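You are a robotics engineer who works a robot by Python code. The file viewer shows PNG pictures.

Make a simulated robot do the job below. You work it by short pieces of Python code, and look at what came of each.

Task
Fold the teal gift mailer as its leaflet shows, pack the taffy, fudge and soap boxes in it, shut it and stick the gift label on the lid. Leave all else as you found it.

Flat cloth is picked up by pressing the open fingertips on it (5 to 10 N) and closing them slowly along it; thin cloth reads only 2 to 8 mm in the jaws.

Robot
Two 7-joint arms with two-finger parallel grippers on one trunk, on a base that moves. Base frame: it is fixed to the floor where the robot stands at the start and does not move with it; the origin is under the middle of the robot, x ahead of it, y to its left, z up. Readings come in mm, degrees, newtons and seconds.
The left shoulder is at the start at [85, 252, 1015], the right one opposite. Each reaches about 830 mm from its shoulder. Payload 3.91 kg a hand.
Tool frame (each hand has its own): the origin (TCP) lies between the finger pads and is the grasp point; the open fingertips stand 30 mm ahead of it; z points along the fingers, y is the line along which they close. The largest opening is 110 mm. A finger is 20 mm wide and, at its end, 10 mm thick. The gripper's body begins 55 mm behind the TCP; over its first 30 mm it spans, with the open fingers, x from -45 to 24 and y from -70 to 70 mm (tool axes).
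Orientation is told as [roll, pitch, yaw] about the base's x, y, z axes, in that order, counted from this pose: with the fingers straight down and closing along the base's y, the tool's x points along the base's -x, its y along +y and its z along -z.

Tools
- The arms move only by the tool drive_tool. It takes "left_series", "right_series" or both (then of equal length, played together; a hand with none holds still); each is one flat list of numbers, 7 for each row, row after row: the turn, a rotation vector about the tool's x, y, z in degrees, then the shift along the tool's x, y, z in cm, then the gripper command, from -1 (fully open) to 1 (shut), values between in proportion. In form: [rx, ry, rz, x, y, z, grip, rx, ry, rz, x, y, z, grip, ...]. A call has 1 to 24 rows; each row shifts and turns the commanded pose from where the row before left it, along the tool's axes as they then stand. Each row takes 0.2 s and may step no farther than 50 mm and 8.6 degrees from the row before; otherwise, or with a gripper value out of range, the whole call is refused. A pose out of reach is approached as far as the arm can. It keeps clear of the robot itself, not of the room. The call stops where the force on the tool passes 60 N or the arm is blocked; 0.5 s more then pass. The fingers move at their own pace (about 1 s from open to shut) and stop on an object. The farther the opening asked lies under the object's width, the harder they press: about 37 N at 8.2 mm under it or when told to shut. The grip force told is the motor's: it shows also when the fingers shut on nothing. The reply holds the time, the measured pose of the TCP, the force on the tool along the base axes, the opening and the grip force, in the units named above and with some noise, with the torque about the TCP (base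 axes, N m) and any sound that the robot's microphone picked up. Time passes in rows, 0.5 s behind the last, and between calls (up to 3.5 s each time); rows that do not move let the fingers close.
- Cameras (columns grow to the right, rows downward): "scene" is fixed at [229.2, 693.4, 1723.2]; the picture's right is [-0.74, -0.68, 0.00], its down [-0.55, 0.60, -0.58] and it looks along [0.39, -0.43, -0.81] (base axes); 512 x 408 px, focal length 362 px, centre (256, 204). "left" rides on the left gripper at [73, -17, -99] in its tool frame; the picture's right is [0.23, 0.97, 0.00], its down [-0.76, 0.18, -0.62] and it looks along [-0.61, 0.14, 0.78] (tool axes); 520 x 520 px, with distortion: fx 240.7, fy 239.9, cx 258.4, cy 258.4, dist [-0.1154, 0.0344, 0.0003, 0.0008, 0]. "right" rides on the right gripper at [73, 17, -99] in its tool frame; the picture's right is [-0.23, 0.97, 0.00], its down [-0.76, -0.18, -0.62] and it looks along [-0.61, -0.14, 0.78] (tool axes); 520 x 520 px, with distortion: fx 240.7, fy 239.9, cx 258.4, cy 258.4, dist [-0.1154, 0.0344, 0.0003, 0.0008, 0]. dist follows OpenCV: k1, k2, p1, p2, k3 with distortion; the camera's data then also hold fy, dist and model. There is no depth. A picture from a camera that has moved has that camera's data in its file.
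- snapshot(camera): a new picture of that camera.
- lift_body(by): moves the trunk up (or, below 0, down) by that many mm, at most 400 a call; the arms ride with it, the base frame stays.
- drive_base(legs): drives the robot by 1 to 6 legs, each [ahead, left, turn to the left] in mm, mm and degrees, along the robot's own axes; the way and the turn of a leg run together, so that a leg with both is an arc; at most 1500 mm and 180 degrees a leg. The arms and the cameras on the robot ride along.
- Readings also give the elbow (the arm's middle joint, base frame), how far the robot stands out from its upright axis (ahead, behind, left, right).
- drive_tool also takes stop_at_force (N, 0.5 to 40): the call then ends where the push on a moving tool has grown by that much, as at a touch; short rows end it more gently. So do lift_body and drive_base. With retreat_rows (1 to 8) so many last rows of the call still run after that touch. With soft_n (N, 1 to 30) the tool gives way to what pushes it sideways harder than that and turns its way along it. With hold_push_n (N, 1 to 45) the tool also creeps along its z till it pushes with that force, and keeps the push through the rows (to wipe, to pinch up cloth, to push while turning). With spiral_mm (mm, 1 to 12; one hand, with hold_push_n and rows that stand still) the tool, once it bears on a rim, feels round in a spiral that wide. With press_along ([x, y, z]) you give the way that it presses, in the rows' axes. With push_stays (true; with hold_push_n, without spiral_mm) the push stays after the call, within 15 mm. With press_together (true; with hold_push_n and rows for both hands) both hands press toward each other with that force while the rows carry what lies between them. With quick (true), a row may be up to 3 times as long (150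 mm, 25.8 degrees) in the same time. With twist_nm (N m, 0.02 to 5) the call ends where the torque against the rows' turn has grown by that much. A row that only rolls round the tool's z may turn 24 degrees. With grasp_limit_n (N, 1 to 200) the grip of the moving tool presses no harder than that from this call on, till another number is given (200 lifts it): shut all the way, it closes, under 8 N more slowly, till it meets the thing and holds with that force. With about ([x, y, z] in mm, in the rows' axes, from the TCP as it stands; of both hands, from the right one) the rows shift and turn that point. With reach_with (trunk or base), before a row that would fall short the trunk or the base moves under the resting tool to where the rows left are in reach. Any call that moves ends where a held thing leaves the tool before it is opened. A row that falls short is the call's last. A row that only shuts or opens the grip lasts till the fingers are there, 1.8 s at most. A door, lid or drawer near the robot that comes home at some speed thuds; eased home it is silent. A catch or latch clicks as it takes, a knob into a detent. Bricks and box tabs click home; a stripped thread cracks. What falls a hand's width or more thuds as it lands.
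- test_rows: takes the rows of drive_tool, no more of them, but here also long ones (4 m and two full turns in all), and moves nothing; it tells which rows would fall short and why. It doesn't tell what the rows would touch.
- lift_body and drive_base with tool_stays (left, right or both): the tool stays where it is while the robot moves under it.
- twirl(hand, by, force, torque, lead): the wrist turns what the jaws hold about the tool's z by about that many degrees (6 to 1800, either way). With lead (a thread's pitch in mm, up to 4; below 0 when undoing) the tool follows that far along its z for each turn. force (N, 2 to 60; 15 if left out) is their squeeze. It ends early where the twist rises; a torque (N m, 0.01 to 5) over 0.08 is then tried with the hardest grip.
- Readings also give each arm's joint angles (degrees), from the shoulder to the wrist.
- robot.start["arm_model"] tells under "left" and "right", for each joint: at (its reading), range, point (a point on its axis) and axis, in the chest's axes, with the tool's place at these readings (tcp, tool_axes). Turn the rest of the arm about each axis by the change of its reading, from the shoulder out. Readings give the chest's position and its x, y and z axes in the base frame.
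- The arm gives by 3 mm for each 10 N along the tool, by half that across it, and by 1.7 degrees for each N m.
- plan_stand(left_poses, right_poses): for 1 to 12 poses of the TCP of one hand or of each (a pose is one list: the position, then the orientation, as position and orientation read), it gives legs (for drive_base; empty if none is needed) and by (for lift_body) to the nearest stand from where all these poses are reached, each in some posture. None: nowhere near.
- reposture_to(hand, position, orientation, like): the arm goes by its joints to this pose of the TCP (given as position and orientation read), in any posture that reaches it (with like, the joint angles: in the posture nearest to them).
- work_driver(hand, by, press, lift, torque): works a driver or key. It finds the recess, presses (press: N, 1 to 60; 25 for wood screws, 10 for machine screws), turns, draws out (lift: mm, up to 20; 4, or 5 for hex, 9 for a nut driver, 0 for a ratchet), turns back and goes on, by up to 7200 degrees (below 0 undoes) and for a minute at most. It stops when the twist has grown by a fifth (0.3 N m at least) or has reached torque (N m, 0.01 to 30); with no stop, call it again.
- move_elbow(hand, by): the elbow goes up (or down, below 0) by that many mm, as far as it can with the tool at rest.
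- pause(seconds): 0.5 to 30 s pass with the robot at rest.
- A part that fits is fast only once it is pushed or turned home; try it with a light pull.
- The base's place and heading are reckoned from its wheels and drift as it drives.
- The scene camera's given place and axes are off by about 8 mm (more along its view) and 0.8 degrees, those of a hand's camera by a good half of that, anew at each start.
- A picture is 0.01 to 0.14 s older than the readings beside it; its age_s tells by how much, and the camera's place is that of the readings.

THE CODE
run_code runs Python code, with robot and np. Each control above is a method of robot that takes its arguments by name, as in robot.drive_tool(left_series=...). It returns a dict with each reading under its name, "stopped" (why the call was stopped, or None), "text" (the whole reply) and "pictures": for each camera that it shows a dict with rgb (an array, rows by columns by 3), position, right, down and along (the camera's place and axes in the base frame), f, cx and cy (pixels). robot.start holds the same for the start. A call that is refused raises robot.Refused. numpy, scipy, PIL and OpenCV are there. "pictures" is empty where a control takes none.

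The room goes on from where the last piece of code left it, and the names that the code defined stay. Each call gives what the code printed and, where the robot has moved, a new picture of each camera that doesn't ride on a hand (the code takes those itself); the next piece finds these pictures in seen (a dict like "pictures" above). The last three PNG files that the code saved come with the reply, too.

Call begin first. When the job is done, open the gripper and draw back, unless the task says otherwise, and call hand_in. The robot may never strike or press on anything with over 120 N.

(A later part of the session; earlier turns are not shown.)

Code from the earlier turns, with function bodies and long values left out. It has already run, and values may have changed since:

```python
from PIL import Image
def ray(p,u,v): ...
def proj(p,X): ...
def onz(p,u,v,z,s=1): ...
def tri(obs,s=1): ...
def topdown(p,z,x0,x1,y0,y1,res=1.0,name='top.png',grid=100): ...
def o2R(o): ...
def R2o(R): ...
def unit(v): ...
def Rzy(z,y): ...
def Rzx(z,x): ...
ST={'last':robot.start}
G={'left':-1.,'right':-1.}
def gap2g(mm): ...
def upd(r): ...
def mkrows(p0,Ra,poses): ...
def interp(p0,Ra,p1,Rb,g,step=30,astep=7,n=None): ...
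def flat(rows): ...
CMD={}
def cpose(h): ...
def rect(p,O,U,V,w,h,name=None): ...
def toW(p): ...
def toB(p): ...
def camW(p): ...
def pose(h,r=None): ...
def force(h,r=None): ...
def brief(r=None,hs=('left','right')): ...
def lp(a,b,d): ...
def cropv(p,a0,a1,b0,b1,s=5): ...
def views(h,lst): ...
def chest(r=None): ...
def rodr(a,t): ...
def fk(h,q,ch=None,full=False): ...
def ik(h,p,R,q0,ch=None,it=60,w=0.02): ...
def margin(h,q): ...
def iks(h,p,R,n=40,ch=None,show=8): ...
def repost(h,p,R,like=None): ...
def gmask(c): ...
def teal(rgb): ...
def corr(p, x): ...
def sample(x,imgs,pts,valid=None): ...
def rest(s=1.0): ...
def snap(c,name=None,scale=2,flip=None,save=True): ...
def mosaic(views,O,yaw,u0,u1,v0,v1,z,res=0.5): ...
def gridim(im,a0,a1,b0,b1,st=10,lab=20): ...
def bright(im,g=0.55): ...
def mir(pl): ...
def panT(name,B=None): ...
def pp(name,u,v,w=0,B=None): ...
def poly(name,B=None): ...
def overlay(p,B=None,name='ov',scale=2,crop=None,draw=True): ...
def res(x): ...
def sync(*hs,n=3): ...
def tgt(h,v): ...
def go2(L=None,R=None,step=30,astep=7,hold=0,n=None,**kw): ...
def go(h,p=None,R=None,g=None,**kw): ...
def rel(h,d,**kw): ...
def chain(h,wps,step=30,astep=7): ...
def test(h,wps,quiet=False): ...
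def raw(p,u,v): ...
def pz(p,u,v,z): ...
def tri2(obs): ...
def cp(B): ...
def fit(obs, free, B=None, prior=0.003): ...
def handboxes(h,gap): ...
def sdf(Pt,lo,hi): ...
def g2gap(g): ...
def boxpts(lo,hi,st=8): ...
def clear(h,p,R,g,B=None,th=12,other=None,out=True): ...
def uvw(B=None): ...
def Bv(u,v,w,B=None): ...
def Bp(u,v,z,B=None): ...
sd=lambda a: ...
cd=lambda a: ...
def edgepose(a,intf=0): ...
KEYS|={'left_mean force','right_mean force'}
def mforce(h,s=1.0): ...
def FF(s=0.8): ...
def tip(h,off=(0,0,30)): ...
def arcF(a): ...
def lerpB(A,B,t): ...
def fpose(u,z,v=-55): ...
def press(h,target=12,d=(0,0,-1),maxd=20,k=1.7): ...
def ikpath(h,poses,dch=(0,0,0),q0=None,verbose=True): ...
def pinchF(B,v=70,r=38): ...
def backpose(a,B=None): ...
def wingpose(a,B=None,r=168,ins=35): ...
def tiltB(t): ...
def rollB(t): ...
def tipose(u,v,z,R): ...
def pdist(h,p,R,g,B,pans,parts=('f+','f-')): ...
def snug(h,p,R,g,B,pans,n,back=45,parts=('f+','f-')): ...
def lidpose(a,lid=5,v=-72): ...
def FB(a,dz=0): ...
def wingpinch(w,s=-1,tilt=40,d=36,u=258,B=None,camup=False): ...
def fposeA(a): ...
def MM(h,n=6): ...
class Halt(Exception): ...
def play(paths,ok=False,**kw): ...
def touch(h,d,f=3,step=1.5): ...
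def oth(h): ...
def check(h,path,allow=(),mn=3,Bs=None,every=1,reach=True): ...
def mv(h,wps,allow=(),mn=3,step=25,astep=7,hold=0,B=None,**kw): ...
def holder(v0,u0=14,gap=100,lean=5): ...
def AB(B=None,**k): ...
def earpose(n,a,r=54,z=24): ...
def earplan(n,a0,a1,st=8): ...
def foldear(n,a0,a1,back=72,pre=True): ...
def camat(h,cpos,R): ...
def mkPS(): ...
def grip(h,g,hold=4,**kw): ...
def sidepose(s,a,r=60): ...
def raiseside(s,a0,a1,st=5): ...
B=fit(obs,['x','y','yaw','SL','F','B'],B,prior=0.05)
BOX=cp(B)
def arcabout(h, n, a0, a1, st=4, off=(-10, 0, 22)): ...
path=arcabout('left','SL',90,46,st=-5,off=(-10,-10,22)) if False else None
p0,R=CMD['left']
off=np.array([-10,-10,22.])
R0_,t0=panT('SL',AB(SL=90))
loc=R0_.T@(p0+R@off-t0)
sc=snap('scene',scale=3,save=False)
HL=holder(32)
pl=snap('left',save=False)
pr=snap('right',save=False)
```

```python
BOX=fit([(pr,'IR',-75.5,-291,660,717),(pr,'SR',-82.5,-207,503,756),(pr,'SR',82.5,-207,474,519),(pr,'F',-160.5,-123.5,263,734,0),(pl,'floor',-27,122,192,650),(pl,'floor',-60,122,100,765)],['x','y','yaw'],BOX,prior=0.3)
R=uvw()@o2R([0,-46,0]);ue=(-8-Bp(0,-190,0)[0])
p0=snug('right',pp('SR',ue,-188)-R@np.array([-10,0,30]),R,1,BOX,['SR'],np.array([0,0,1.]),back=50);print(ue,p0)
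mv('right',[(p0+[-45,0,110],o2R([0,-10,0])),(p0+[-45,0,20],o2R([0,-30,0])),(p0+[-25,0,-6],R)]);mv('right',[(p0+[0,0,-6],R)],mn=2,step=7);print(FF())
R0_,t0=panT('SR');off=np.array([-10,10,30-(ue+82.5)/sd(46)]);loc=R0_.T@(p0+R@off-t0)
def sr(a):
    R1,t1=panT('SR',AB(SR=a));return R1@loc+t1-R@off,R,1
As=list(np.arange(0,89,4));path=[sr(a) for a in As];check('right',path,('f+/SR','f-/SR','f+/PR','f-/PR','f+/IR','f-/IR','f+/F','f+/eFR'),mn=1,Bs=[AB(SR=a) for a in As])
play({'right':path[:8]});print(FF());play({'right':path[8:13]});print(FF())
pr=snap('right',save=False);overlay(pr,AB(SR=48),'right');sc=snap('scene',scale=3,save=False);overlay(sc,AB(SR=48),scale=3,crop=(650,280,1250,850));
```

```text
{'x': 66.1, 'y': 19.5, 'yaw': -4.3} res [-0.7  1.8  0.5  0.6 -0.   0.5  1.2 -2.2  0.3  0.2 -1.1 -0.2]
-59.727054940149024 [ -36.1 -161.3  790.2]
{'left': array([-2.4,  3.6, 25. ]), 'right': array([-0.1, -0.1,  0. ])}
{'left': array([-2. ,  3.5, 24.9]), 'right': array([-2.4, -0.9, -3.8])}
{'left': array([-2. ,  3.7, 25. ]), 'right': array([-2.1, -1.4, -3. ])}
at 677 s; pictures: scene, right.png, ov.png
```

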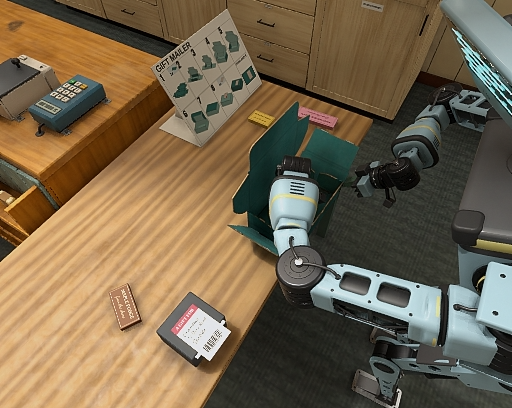

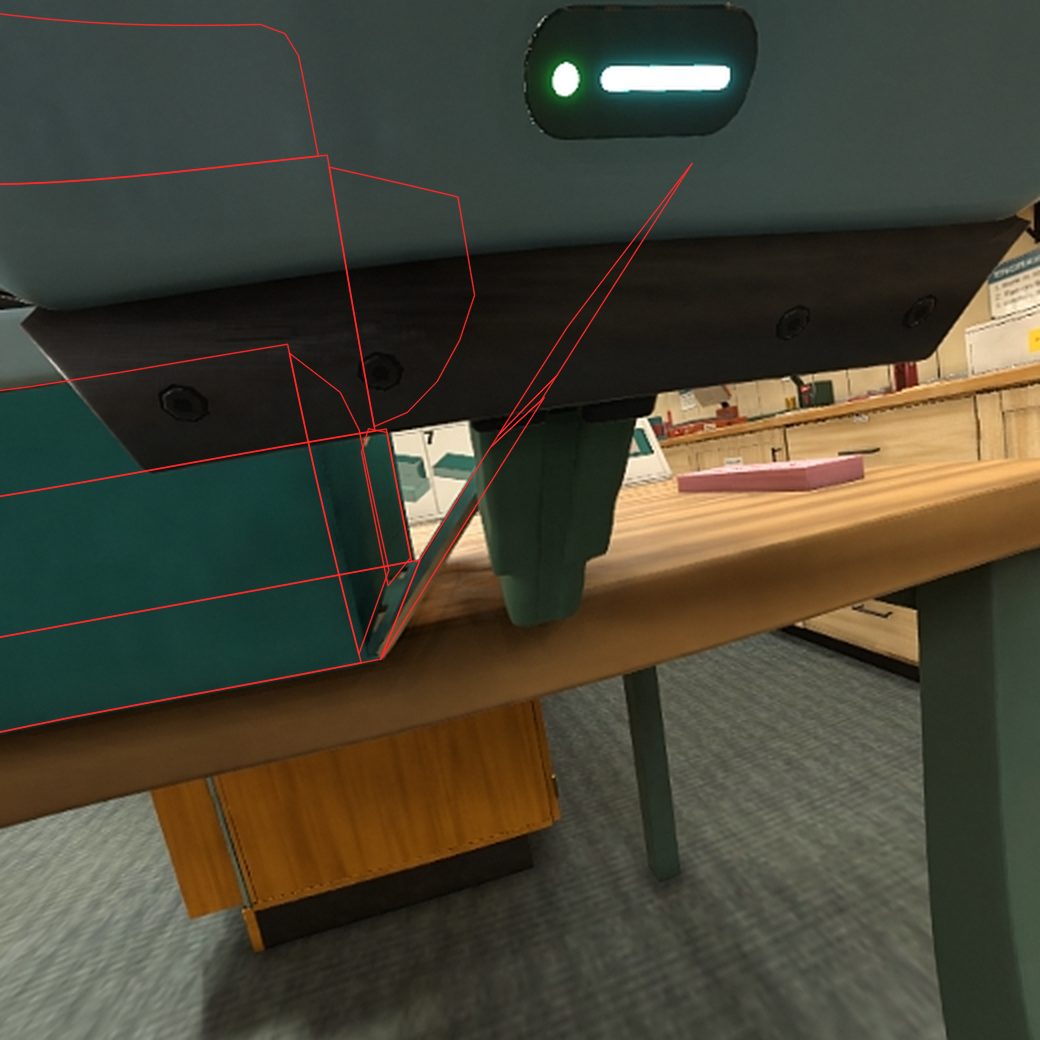

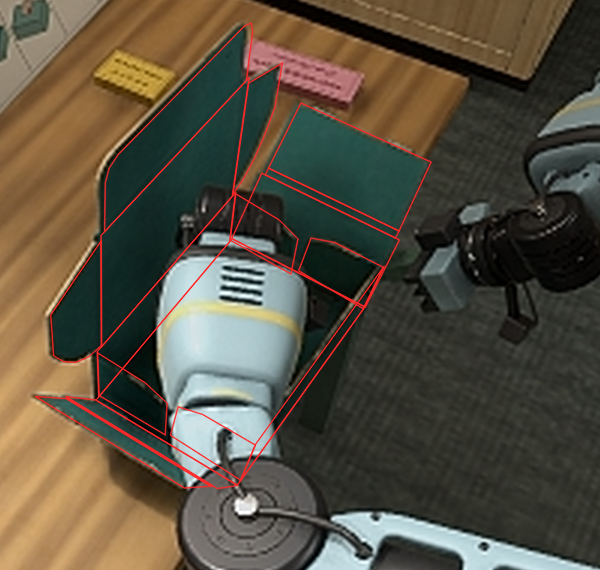

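```python
play({'right':path[13:18]});print(FF())
sc=snap('scene',scale=3,save=False);overlay(sc,AB(SR=68),'a',scale=4,crop=(900,380,1550,1000))
play({'right':path[18:]});print(FF())
pr=snap('right',save=False);overlay(pr,AB(SR=88),'right')
play({'right':[sr(a) for a in np.arange(84,42,-5)]});rel('right',[-40,0,0],step=15,hold=3);BOX['a']['SR']=55
sc=snap('scene',scale=3,save=False);overlay(sc,None,scale=3,crop=(650,280,1250,850));
```

```text
{'left': array([-1.9,  3.6, 25.3]), 'right': array([ 0.2, -2.3, -1.2])}
{'left': array([-1.7,  3.2, 25.1]), 'right': array([-0.6, -2.1,  0.4])}
at 685 s; pictures: scene, a.png, right.png, ov.png
```

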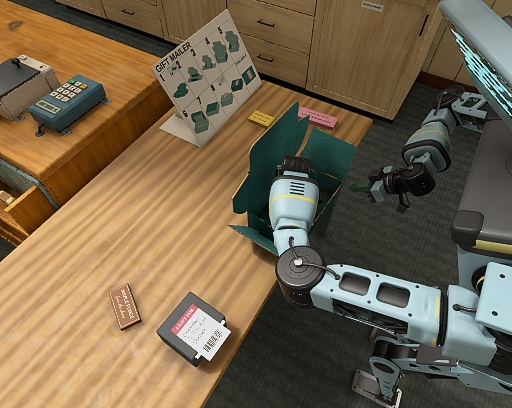

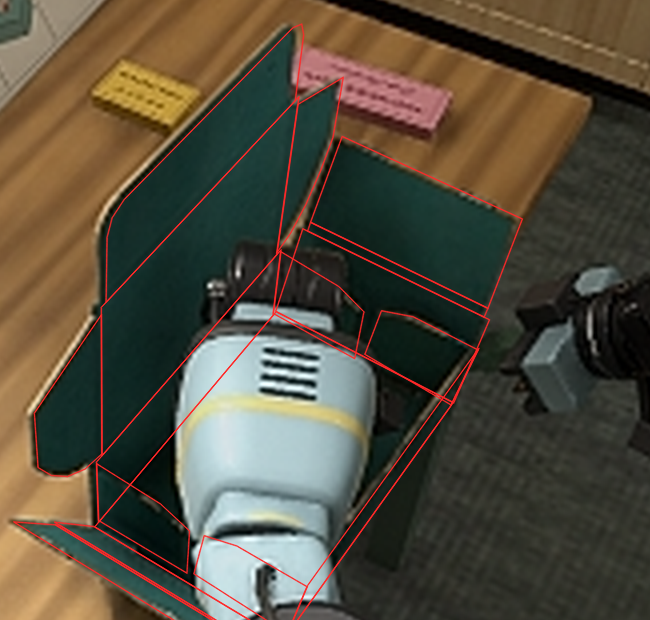

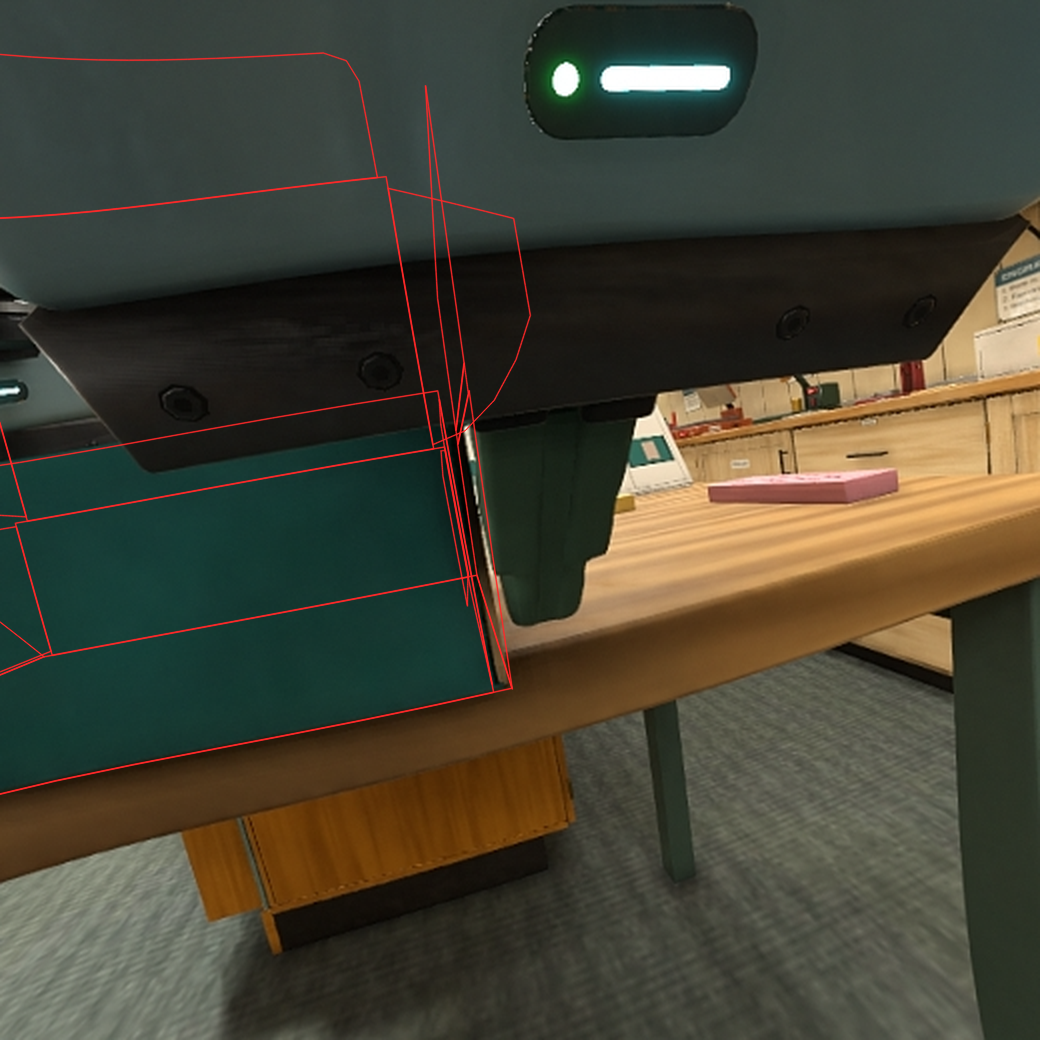

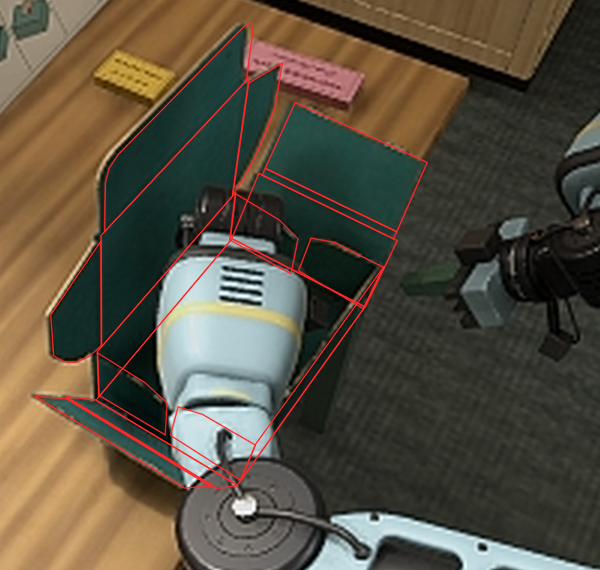

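```python
def SB(s,a,phi,B=None):
    k='L' if s==1 else 'R';return AB(B,**{'S'+k:a,'P'+k:min(phi,90),'I'+k:max(phi-90,0)})
def rollpose(s,a,phi,u0=-2):
    k='L' if s==1 else 'R';h='left' if s==1 else 'right';C=SB(s,a,phi)
    T=np.interp(a+phi,[50,90,135,175],[62,45,20,0]);lean=np.interp(a+phi,[90,175],[0,3])
    R=uvw()@Rzx([np.tan(np.radians(lean)),-s*np.tan(np.radians(T)),-1],[-1,0,0])
    if phi<=90:
        gap=64;rr=np.interp(phi,[0,90],[58,52]);n=panT('I'+k,C)[0][:,2]
        p=pp('I'+k,u0,s*(215+rr),0,C)-R@np.array([0,-s*(gap/2+5),30])
        return snug(h,p,R,gap2g(gap),C,['I'+k],n,back=25,parts=('f-',) if s==1 else ('f+',)),R,gap2g(gap)
    th=phi-90;rr=np.interp(th,[0,35,60,90],[47,60,63,64]);c=pp('I'+k,u0,s*(215+rr),-1.5,C)
    q=s*(uvw().T@(c-Bp(0,0,0)))[1];gap=np.interp(th,[0,35,90],[136,133,131.5])-q
    return c-R@np.array([0,-s*gap/2,30]),R,gap2g(gap)
rel('left',[0,0,22],n=4)
HL=holder(66,gap=70);go('left',g=HL[2],hold=2);mv('left',[(HL[0]+[0,0,10],HL[1])],step=10);mv('left',[(HL[0],)],allow=('/floor','/table'),step=5);print(press('left',26))
for a,phi in[(45,0),(55,0),(75,0),(90,0),(90,30),(90,60),(90,80),(90,90),(90,105),(90,125),(90,145),(90,165),(90,180)]:
    p,R,g=rollpose(-1,a,phi);print(a,phi,np.round(uvw().T@(p+R[:,2]*30-Bp(0,0,0))),round(g2gap(g)),end=' ');clear('right',p,R,g,SB(-1,max(a,55),phi),other=oth('right'),th=8)
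```

```text
(np.float64(25.079999999999995), 13.974117647058826)
45 0 [  -2. -252.   67.] 64 r {}
55 0 [  -2. -235.   84.] 64 r {'f+/IR': 0.0}
75 0 [  -2. -194.  111.] 64 r {'f+/IR': 0.0}
90 0 [  -2. -159.  120.] 64 r {'f+/IR': 0.1}
90 30 [  -2. -133.  120.] 64 r {'f+/IR': 0.0}
90 60 [  -2. -112.  105.] 64 r {'f+/IR': 0.1}
90 80 [  -2. -106.   91.] 64 r {'f+/IR': 0.0}
90 90 [  -2. -106.   82.] 64 r {'f-/SR': 7.6, 'f-/PR': 7.6, 'f+/IR': 0.0}
90 105 [  -2. -102.   68.] 65 r {'f-/SR': 4.7, 'f-/PR': 4.7, 'f+/IR': -0.2}
90 125 [  -2. -102.   47.] 63 r {'f-/SR': 3.0, 'f-/PR': 3.0, 'f+/IR': -0.3}
90 145 [  -2. -108.   30.] 49 r {'f-/eFR': 8.0, 'f-/SR': 2.5, 'f-/PR': 2.5, 'f+/IR': 0.3}
90 165 [  -2. -117.   19.] 29 r {'f-/eFR': 7.4, 'f-/SR': 1.9, 'f-/PR': 1.9, 'f+/IR': -0.1}
90 180 [  -2. -125.   16.] 13 r {'f+/eFR': 2.4, 'f-/eFR': 7.0, 'f+/eBR': -0.3, 'f+/SR': 8.0, 'f-/SR': 1.5, 'f+/PR': 0.0, 'f-/PR': 1.5, 'f+/IR': -0.0}
at 695 s; pictures: scene
```

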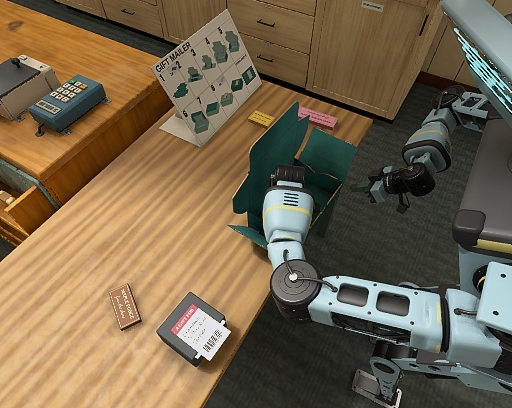

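```python
def rollrun(s,seq,**kw):
    k='L' if s==1 else 'R';h='left' if s==1 else 'right'
    path=[rollpose(s,a,f) for a,f in seq];check(h,path,[f+n for f in('f+/','f-/') for n in('S'+k,'P'+k,'I'+k,'eF'+k,'eB'+k)],mn=3,Bs=[SB(s,max(a,55),f) for a,f in seq])
    play({h:path},**kw);print(seq[-1],FF(),ST['last'][h+'_finger_gap'])
p,R,g=rollpose(-1,43,0)
mv('right',[(CMD['right'][0]+[-20,-120,30],o2R([25,-25,0])),(p+[-110,-15,0],R)]);grip('right',g,hold=3);mv('right',[(p,)])
rollrun(-1,[(a,0) for a in range(47,91,4)]+[(90,0)])
pr=snap('right',save=False);overlay(pr,SB(-1,90,0),'a')
rollrun(-1,[(90,f) for f in range(5,46,5)])
pr=snap('right',save=False);overlay(pr,SB(-1,90,45),'right');
```

```text
(90, 0) {'left': array([-3.4,  3. , 24.3]), 'right': array([-0. , -0.3, -0.5])} 64.0
(90, 45) {'left': array([-3.2,  3.2, 24.6]), 'right': array([ 2. , -1.2,  2.1])} 64.0
at 707 s; pictures: scene, a.png, right.png
```

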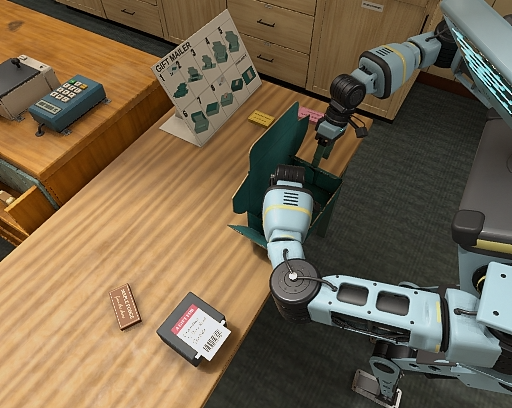

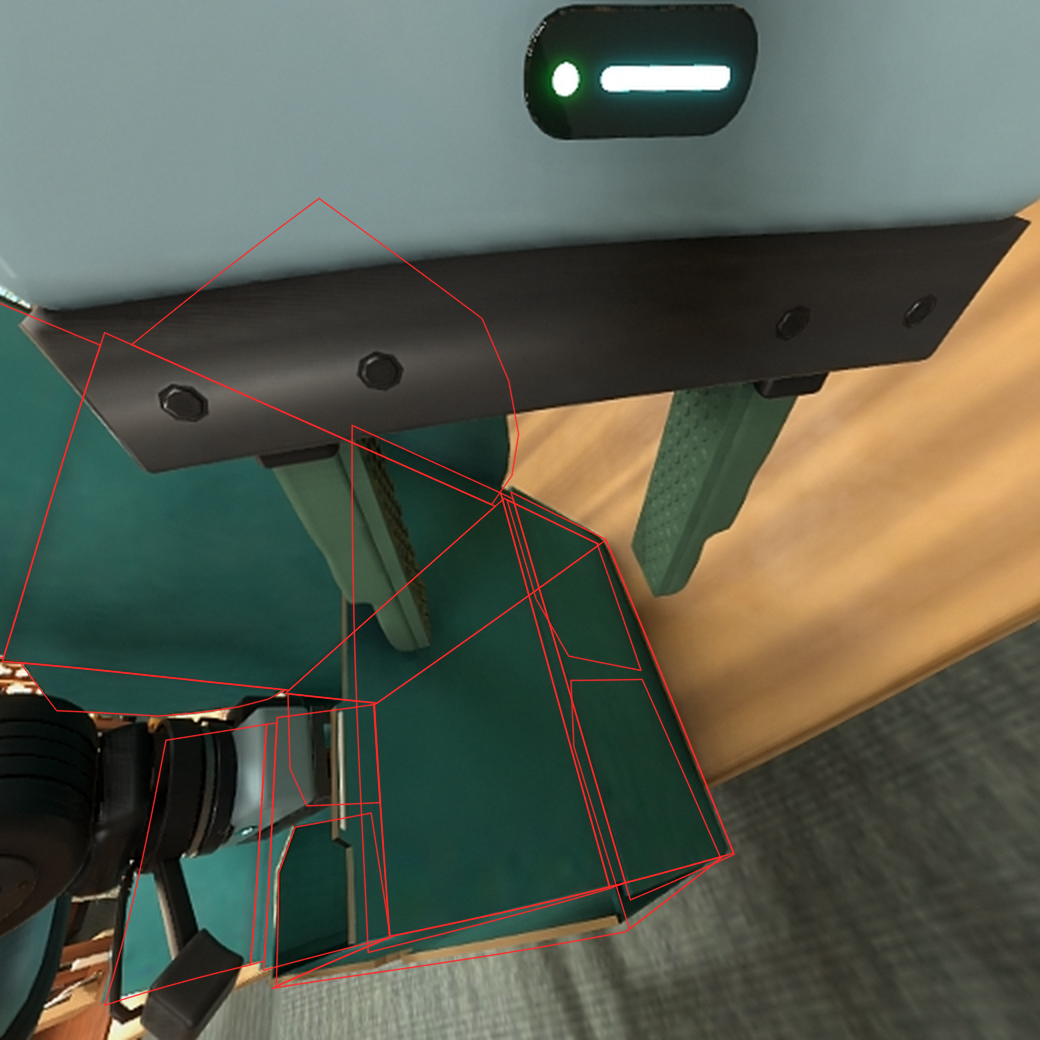

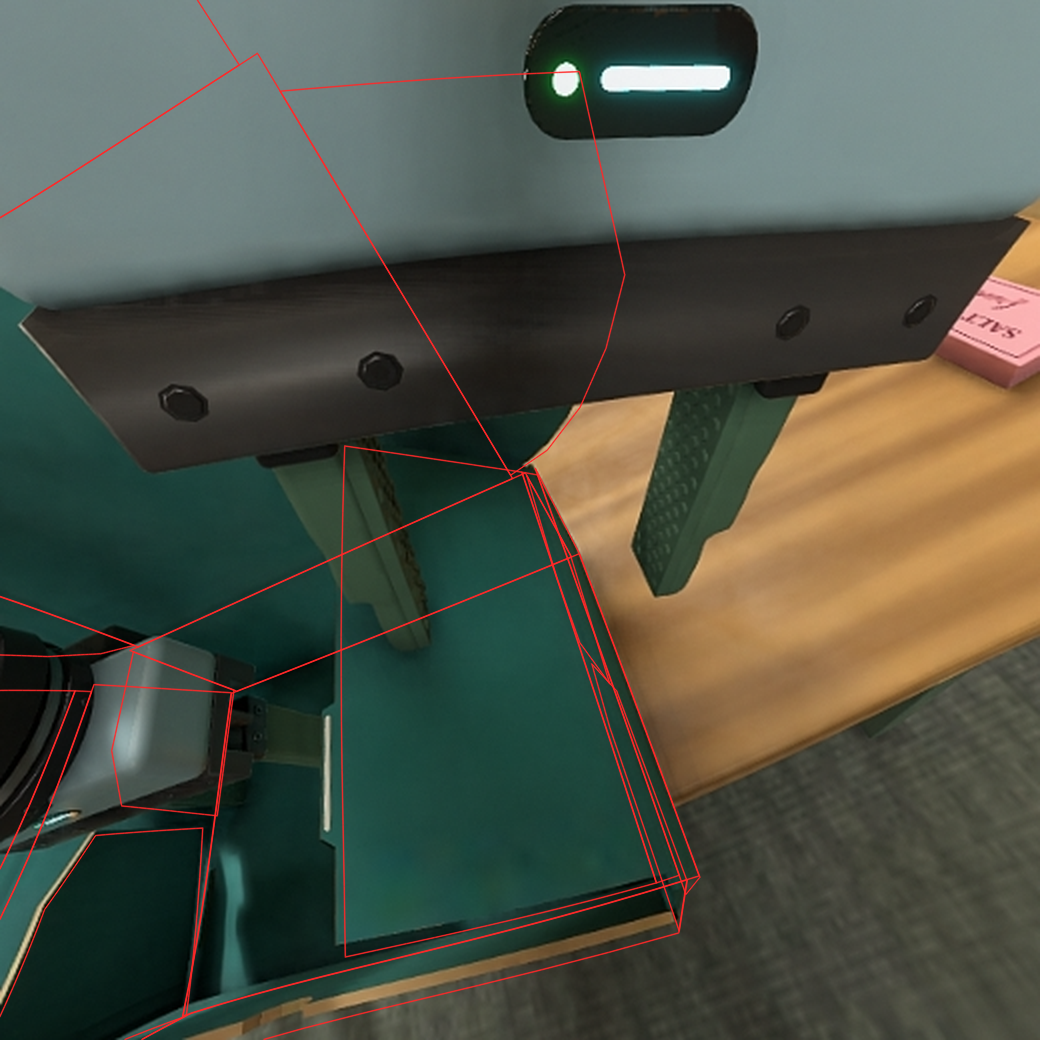

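```python
rollrun(-1,[(90,f) for f in range(50,86,5)])
pr=snap('right',save=False);overlay(pr,SB(-1,90,85),'right');
```

```text
(90, 85) {'left': array([-2.6,  3.2, 24.6]), 'right': array([0.4, 0.7, 1.5])} 64.1
at 710 s; pictures: scene, right.png
```

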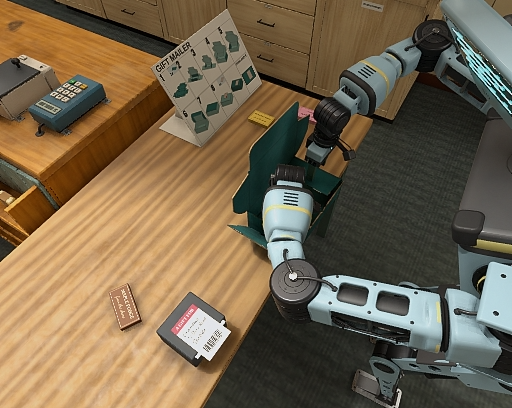

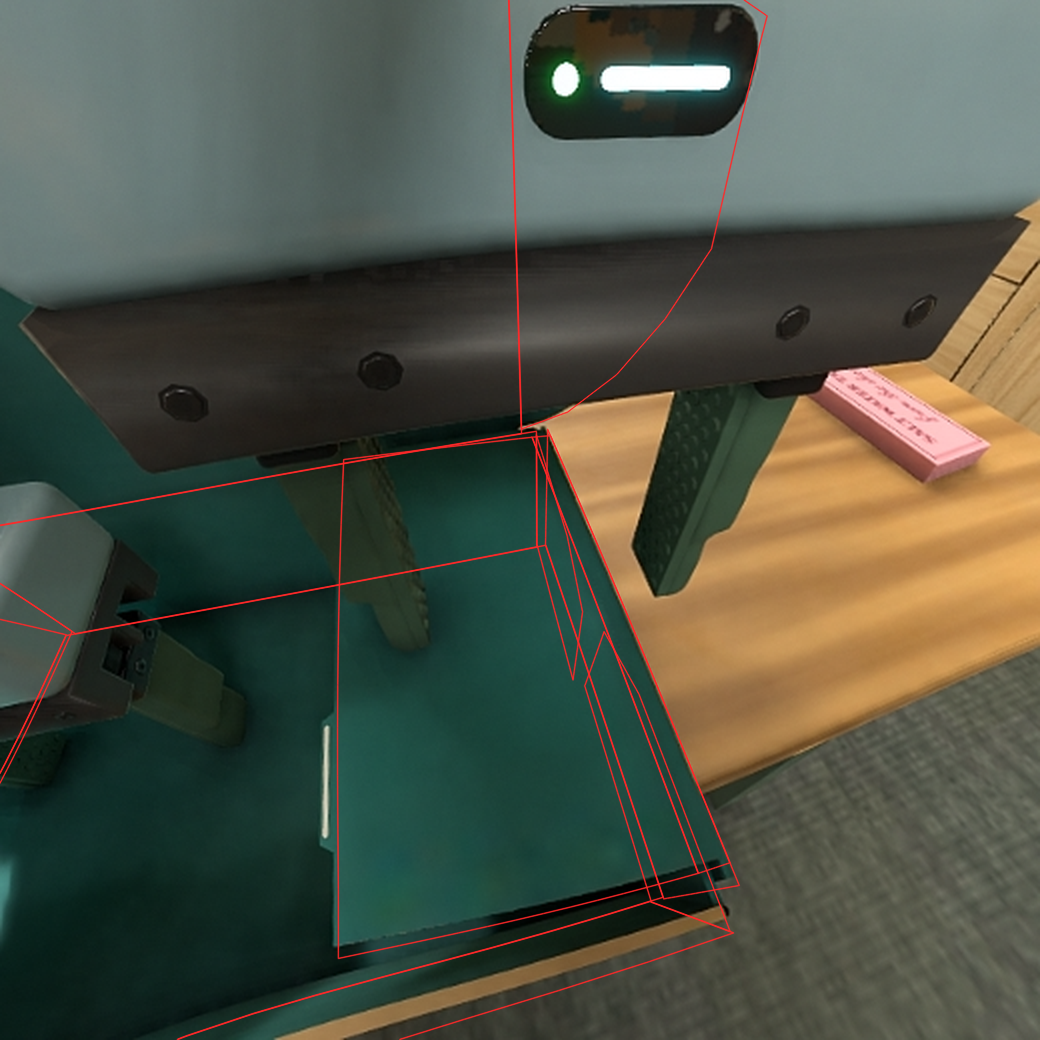

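```python
BOX['y']+=0.8
def rollstep(s,phi,gap=None):
    h='left' if s==1 else 'right';p,R,g=rollpose(s,90,phi)
    if gap is not None: g=gap2g(gap)
    pa=interp(*CMD[h],p,R,g,n=3);pa[0]=(pa[0][0],pa[0][1],G[h]);r=play({h:pa+[pa[-1]]})
    f=FF(0.6);print(phi,f,ST['last'][h+'_finger_gap'],ST['last'][h+'_grip_force']);return f
for f in(92,100,110,120): rollstep(-1,f,64)
pr=snap('right',save=False);overlay(pr,SB(-1,90,120),'a')
for f in(133,143,153): rollstep(-1,f)
pr=snap('right',save=False);overlay(pr,SB(-1,90,153),'right');
```

```text
92 {'left': array([-2.8,  3. , 24.2]), 'right': array([ 0.2, -0.9,  1.8])} 63.7 0.0
100 {'left': array([-2.8,  2.9, 24.3]), 'right': array([-0.7, -0.3,  1.6])} 64.3 0.1
110 {'left': array([-3. ,  2.4, 24.8]), 'right': array([ 0.7, -0.6,  1.4])} 64.3 0.0
120 {'left': array([-3.1,  3. , 24.3]), 'right': array([-0.9,  0.3,  1.1])} 64.4 0.1
133 {'left': array([-2.9,  2.5, 24.2]), 'right': array([-0.2,  0.2,  2. ])} 58.1 0.2
143 {'left': array([-3. ,  2.3, 24.5]), 'right': array([-0.3,  1.8,  1.2])} 50.3 0.8
153 {'left': array([-2.4,  2.7, 24.3]), 'right': array([0.1, 1.2, 1.5])} 41.5 0.1
at 722 s; pictures: scene, a.png, right.png
```

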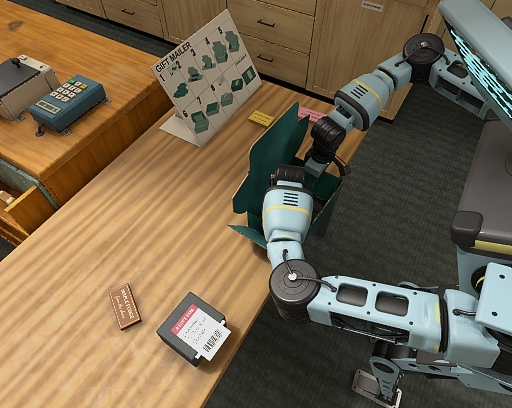

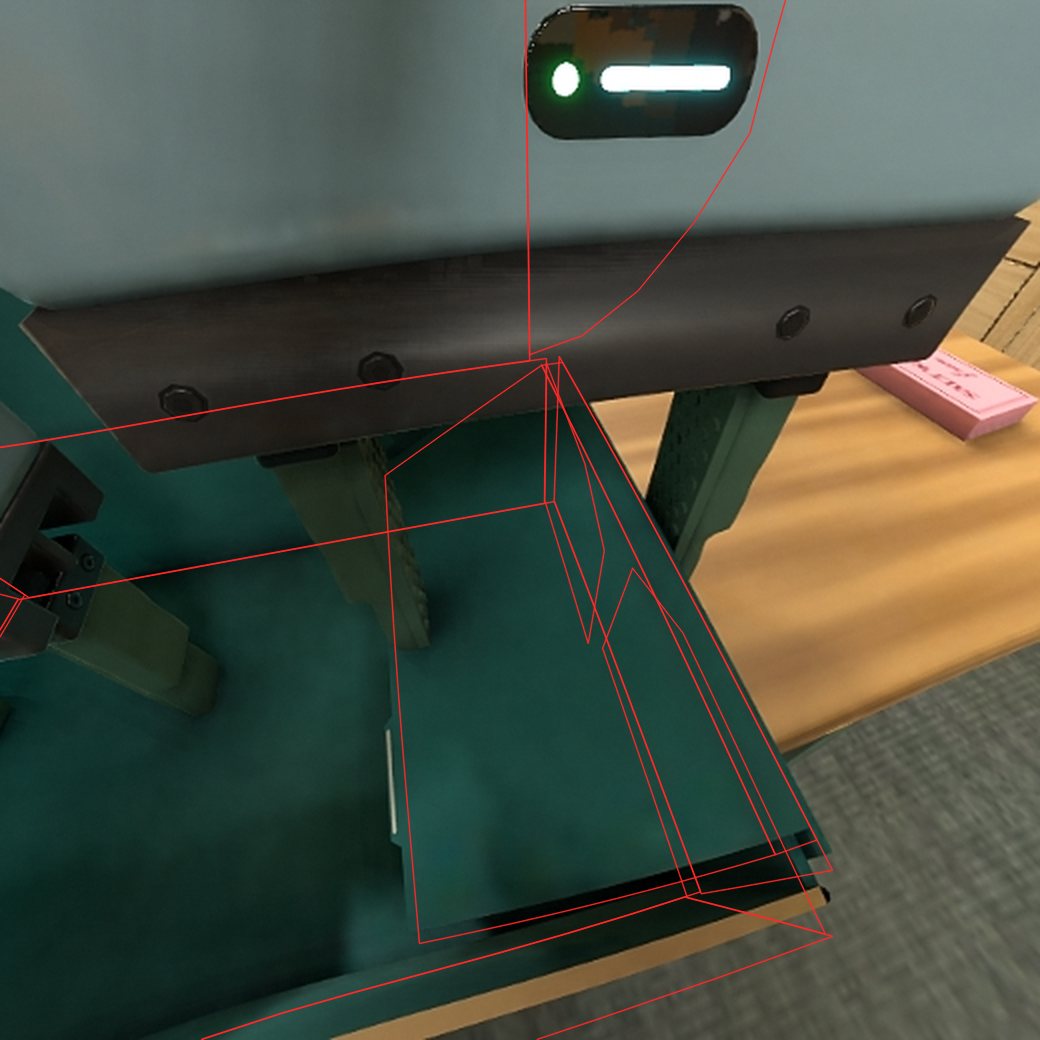

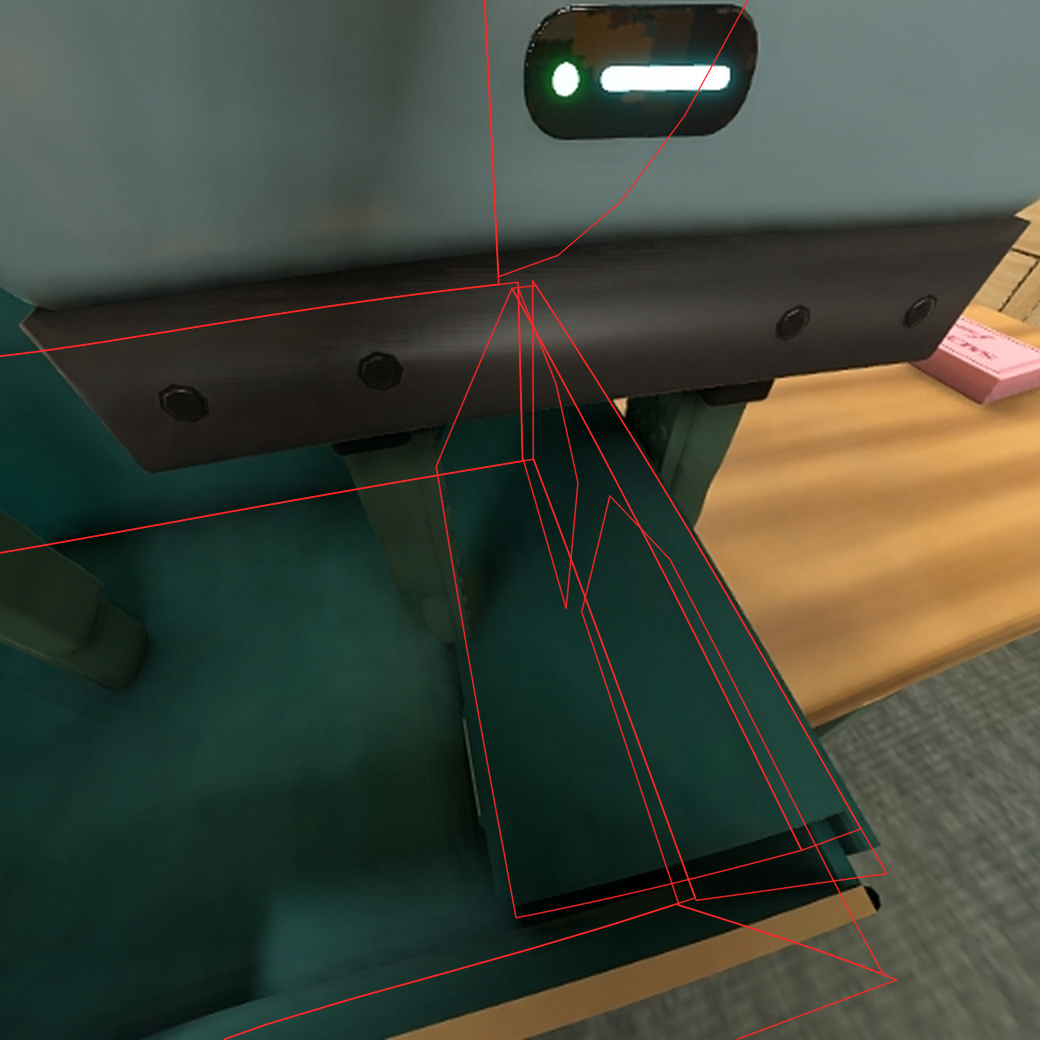

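```python
for f in(162,170): rollstep(-1,f)
pr=snap('right','a')
p,R,g=rollpose(-1,90,179);p=p+Bv(0,1.0,0)
r=go('right',p,R,n=2);r=go('right',g=gap2g(2),hold=6,grasp_limit_n=28);print(r['text'][-300:]);print(FF());brief(hs=['right'])
pr=snap('right')
```

```text
162 {'left': array([-2.6,  2.7, 24.5]), 'right': array([0.8, 1.5, 1.7])} 32.7 1.4
170 {'left': array([-2.2,  2.6, 24.1]), 'right': array([-0. ,  1.5,  7.7])} 27.1 13.4
40.0]
trunk travel left (down, up): [-413.0, 101.0]
robot x, y, heading: [56.4, 47.2, 12.1]
stands out: [584.0, 288.0, 383.0, 461.0]
chest position: [97.3, 55.9, 1155.9]
chest axes: [[0.8819, 0.1906, -0.4312], [-0.2115, 0.9774, -0.0006], [0.4213, 0.0917, 0.9023]]
stops so far: 1, the hardest at 64 N
{'left': array([-1.3,  1.4, 25.4]), 'right': array([-0.4,  6.5,  9.1])}
R p [ 53.9 -97.5 850.8] o [ 1.6 -3.4 -4.4] F [-0.2  6.   8.7] gap 23.3 gf 22.2 q [ 121   28 -116   97   89  -64   73]
at 729 s; pictures: scene, a.png, right.png
```

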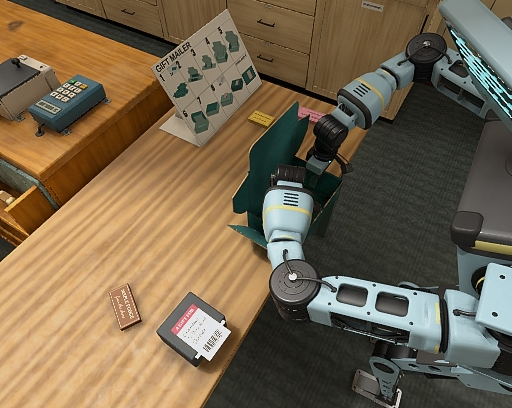

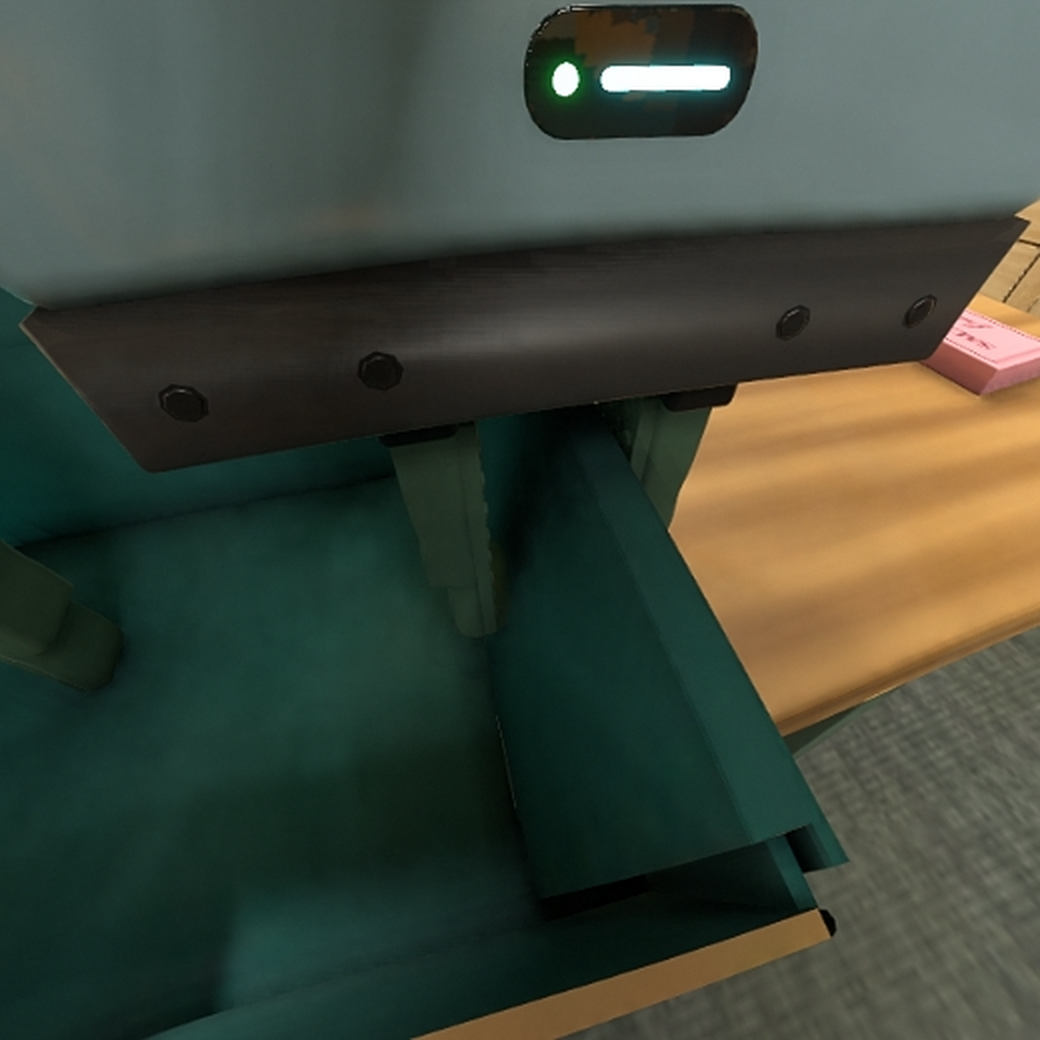

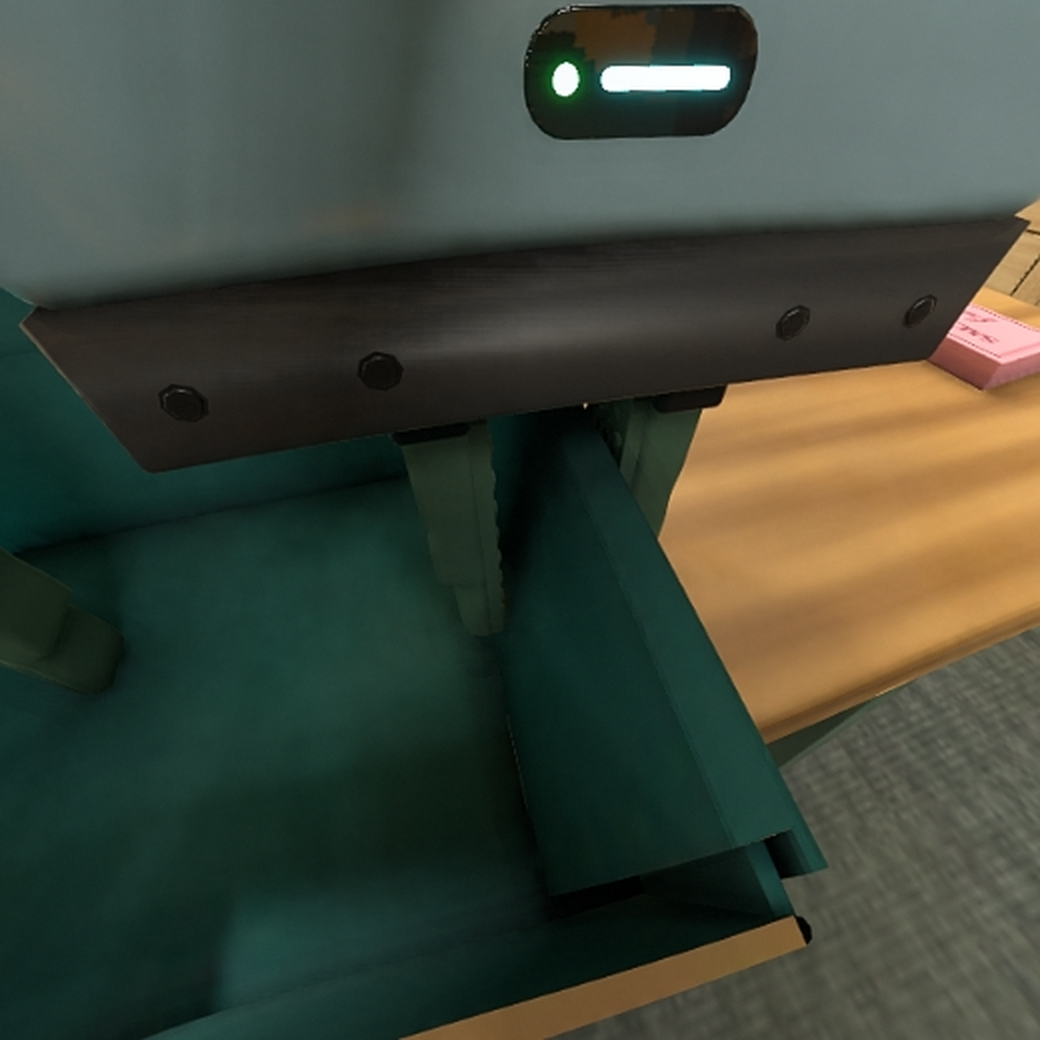

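```python
rel('right',Bv(0,2.5,5),n=3,hold=1);print(FF(),ST['last']['right_finger_gap'],ST['last']['right_grip_force'])
r=go('right',g=1,hold=5,grasp_limit_n=40);print(FF(),ST['last']['right_finger_gap'],ST['last']['right_grip_force'])
pr=snap('right');brief(hs=['right'])
```

```text
{'left': array([-2.2,  2.5, 25.7]), 'right': array([-0.1, -1.2,  2.5])} 18.4 21.3
{'left': array([-2.3,  4. , 26. ]), 'right': array([ 1. , -9.7,  4.4])} 8.5 36.7
R p [  53.9 -105.   850.6] o [-0.3 -3.3 -4.2] F [ -0.1 -10.    4.8] gap 8.5 gf 36.7 q [ 121   28 -117   96   89  -65   73]
at 733 s; pictures: scene, right.png
```

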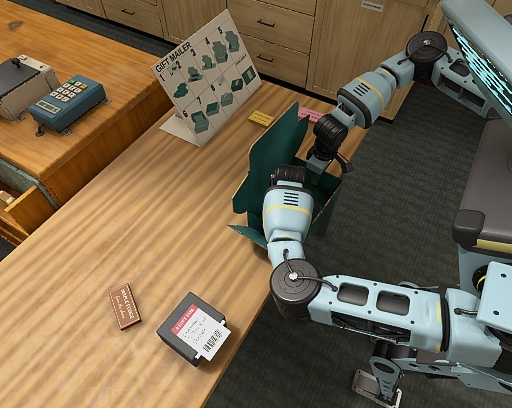

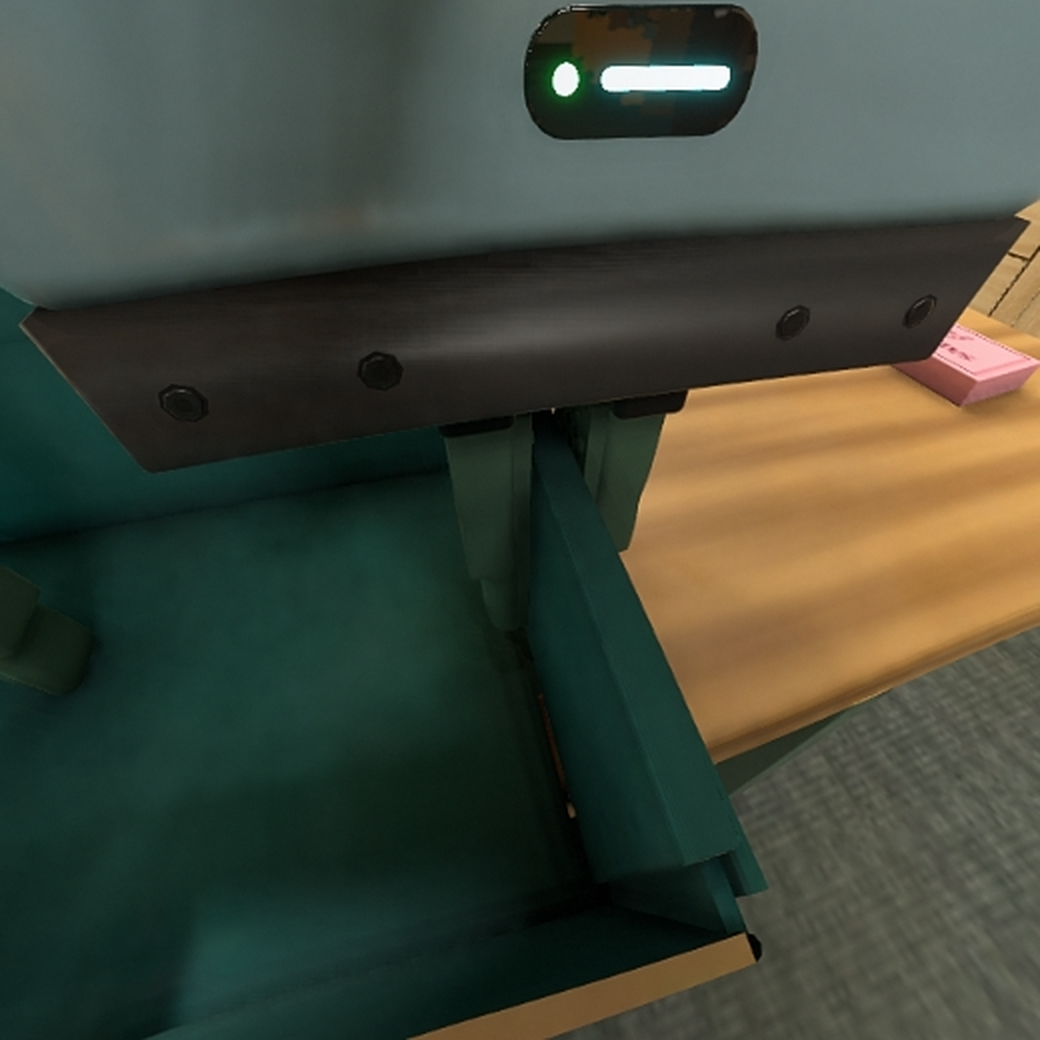

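```python
print([k for k in r.keys() if k not in KEYS])
rel('right',Bv(0,-4.5,0),n=3,hold=1);print(FF())
r=go('right',g=gap2g(14),hold=3,grasp_limit_n=200);print(FF(),r['right_finger_gap'],r['right_grip_force'])
r=go('right',g=gap2g(24),hold=3);print(FF(),r['right_finger_gap'],r['right_grip_force'])
pr=snap('right',save=False);Image.fromarray(bright(overlay(pr,None,None,draw=False),0.6)).save('right.png')
```

```text
['stops so far']
{'left': array([-2.1,  2.9, 26. ]), 'right': array([-0.7, -1.7,  3.1])}
{'left': array([-2.1,  2.3, 26. ]), 'right': array([-0.1, -0. ,  0. ])} 13.6 0.0
{'left': array([-2.5,  2.7, 26.1]), 'right': array([-0.2, -0.1,  0.1])} 23.5 0.2
at 739 s; pictures: scene, right.png
```

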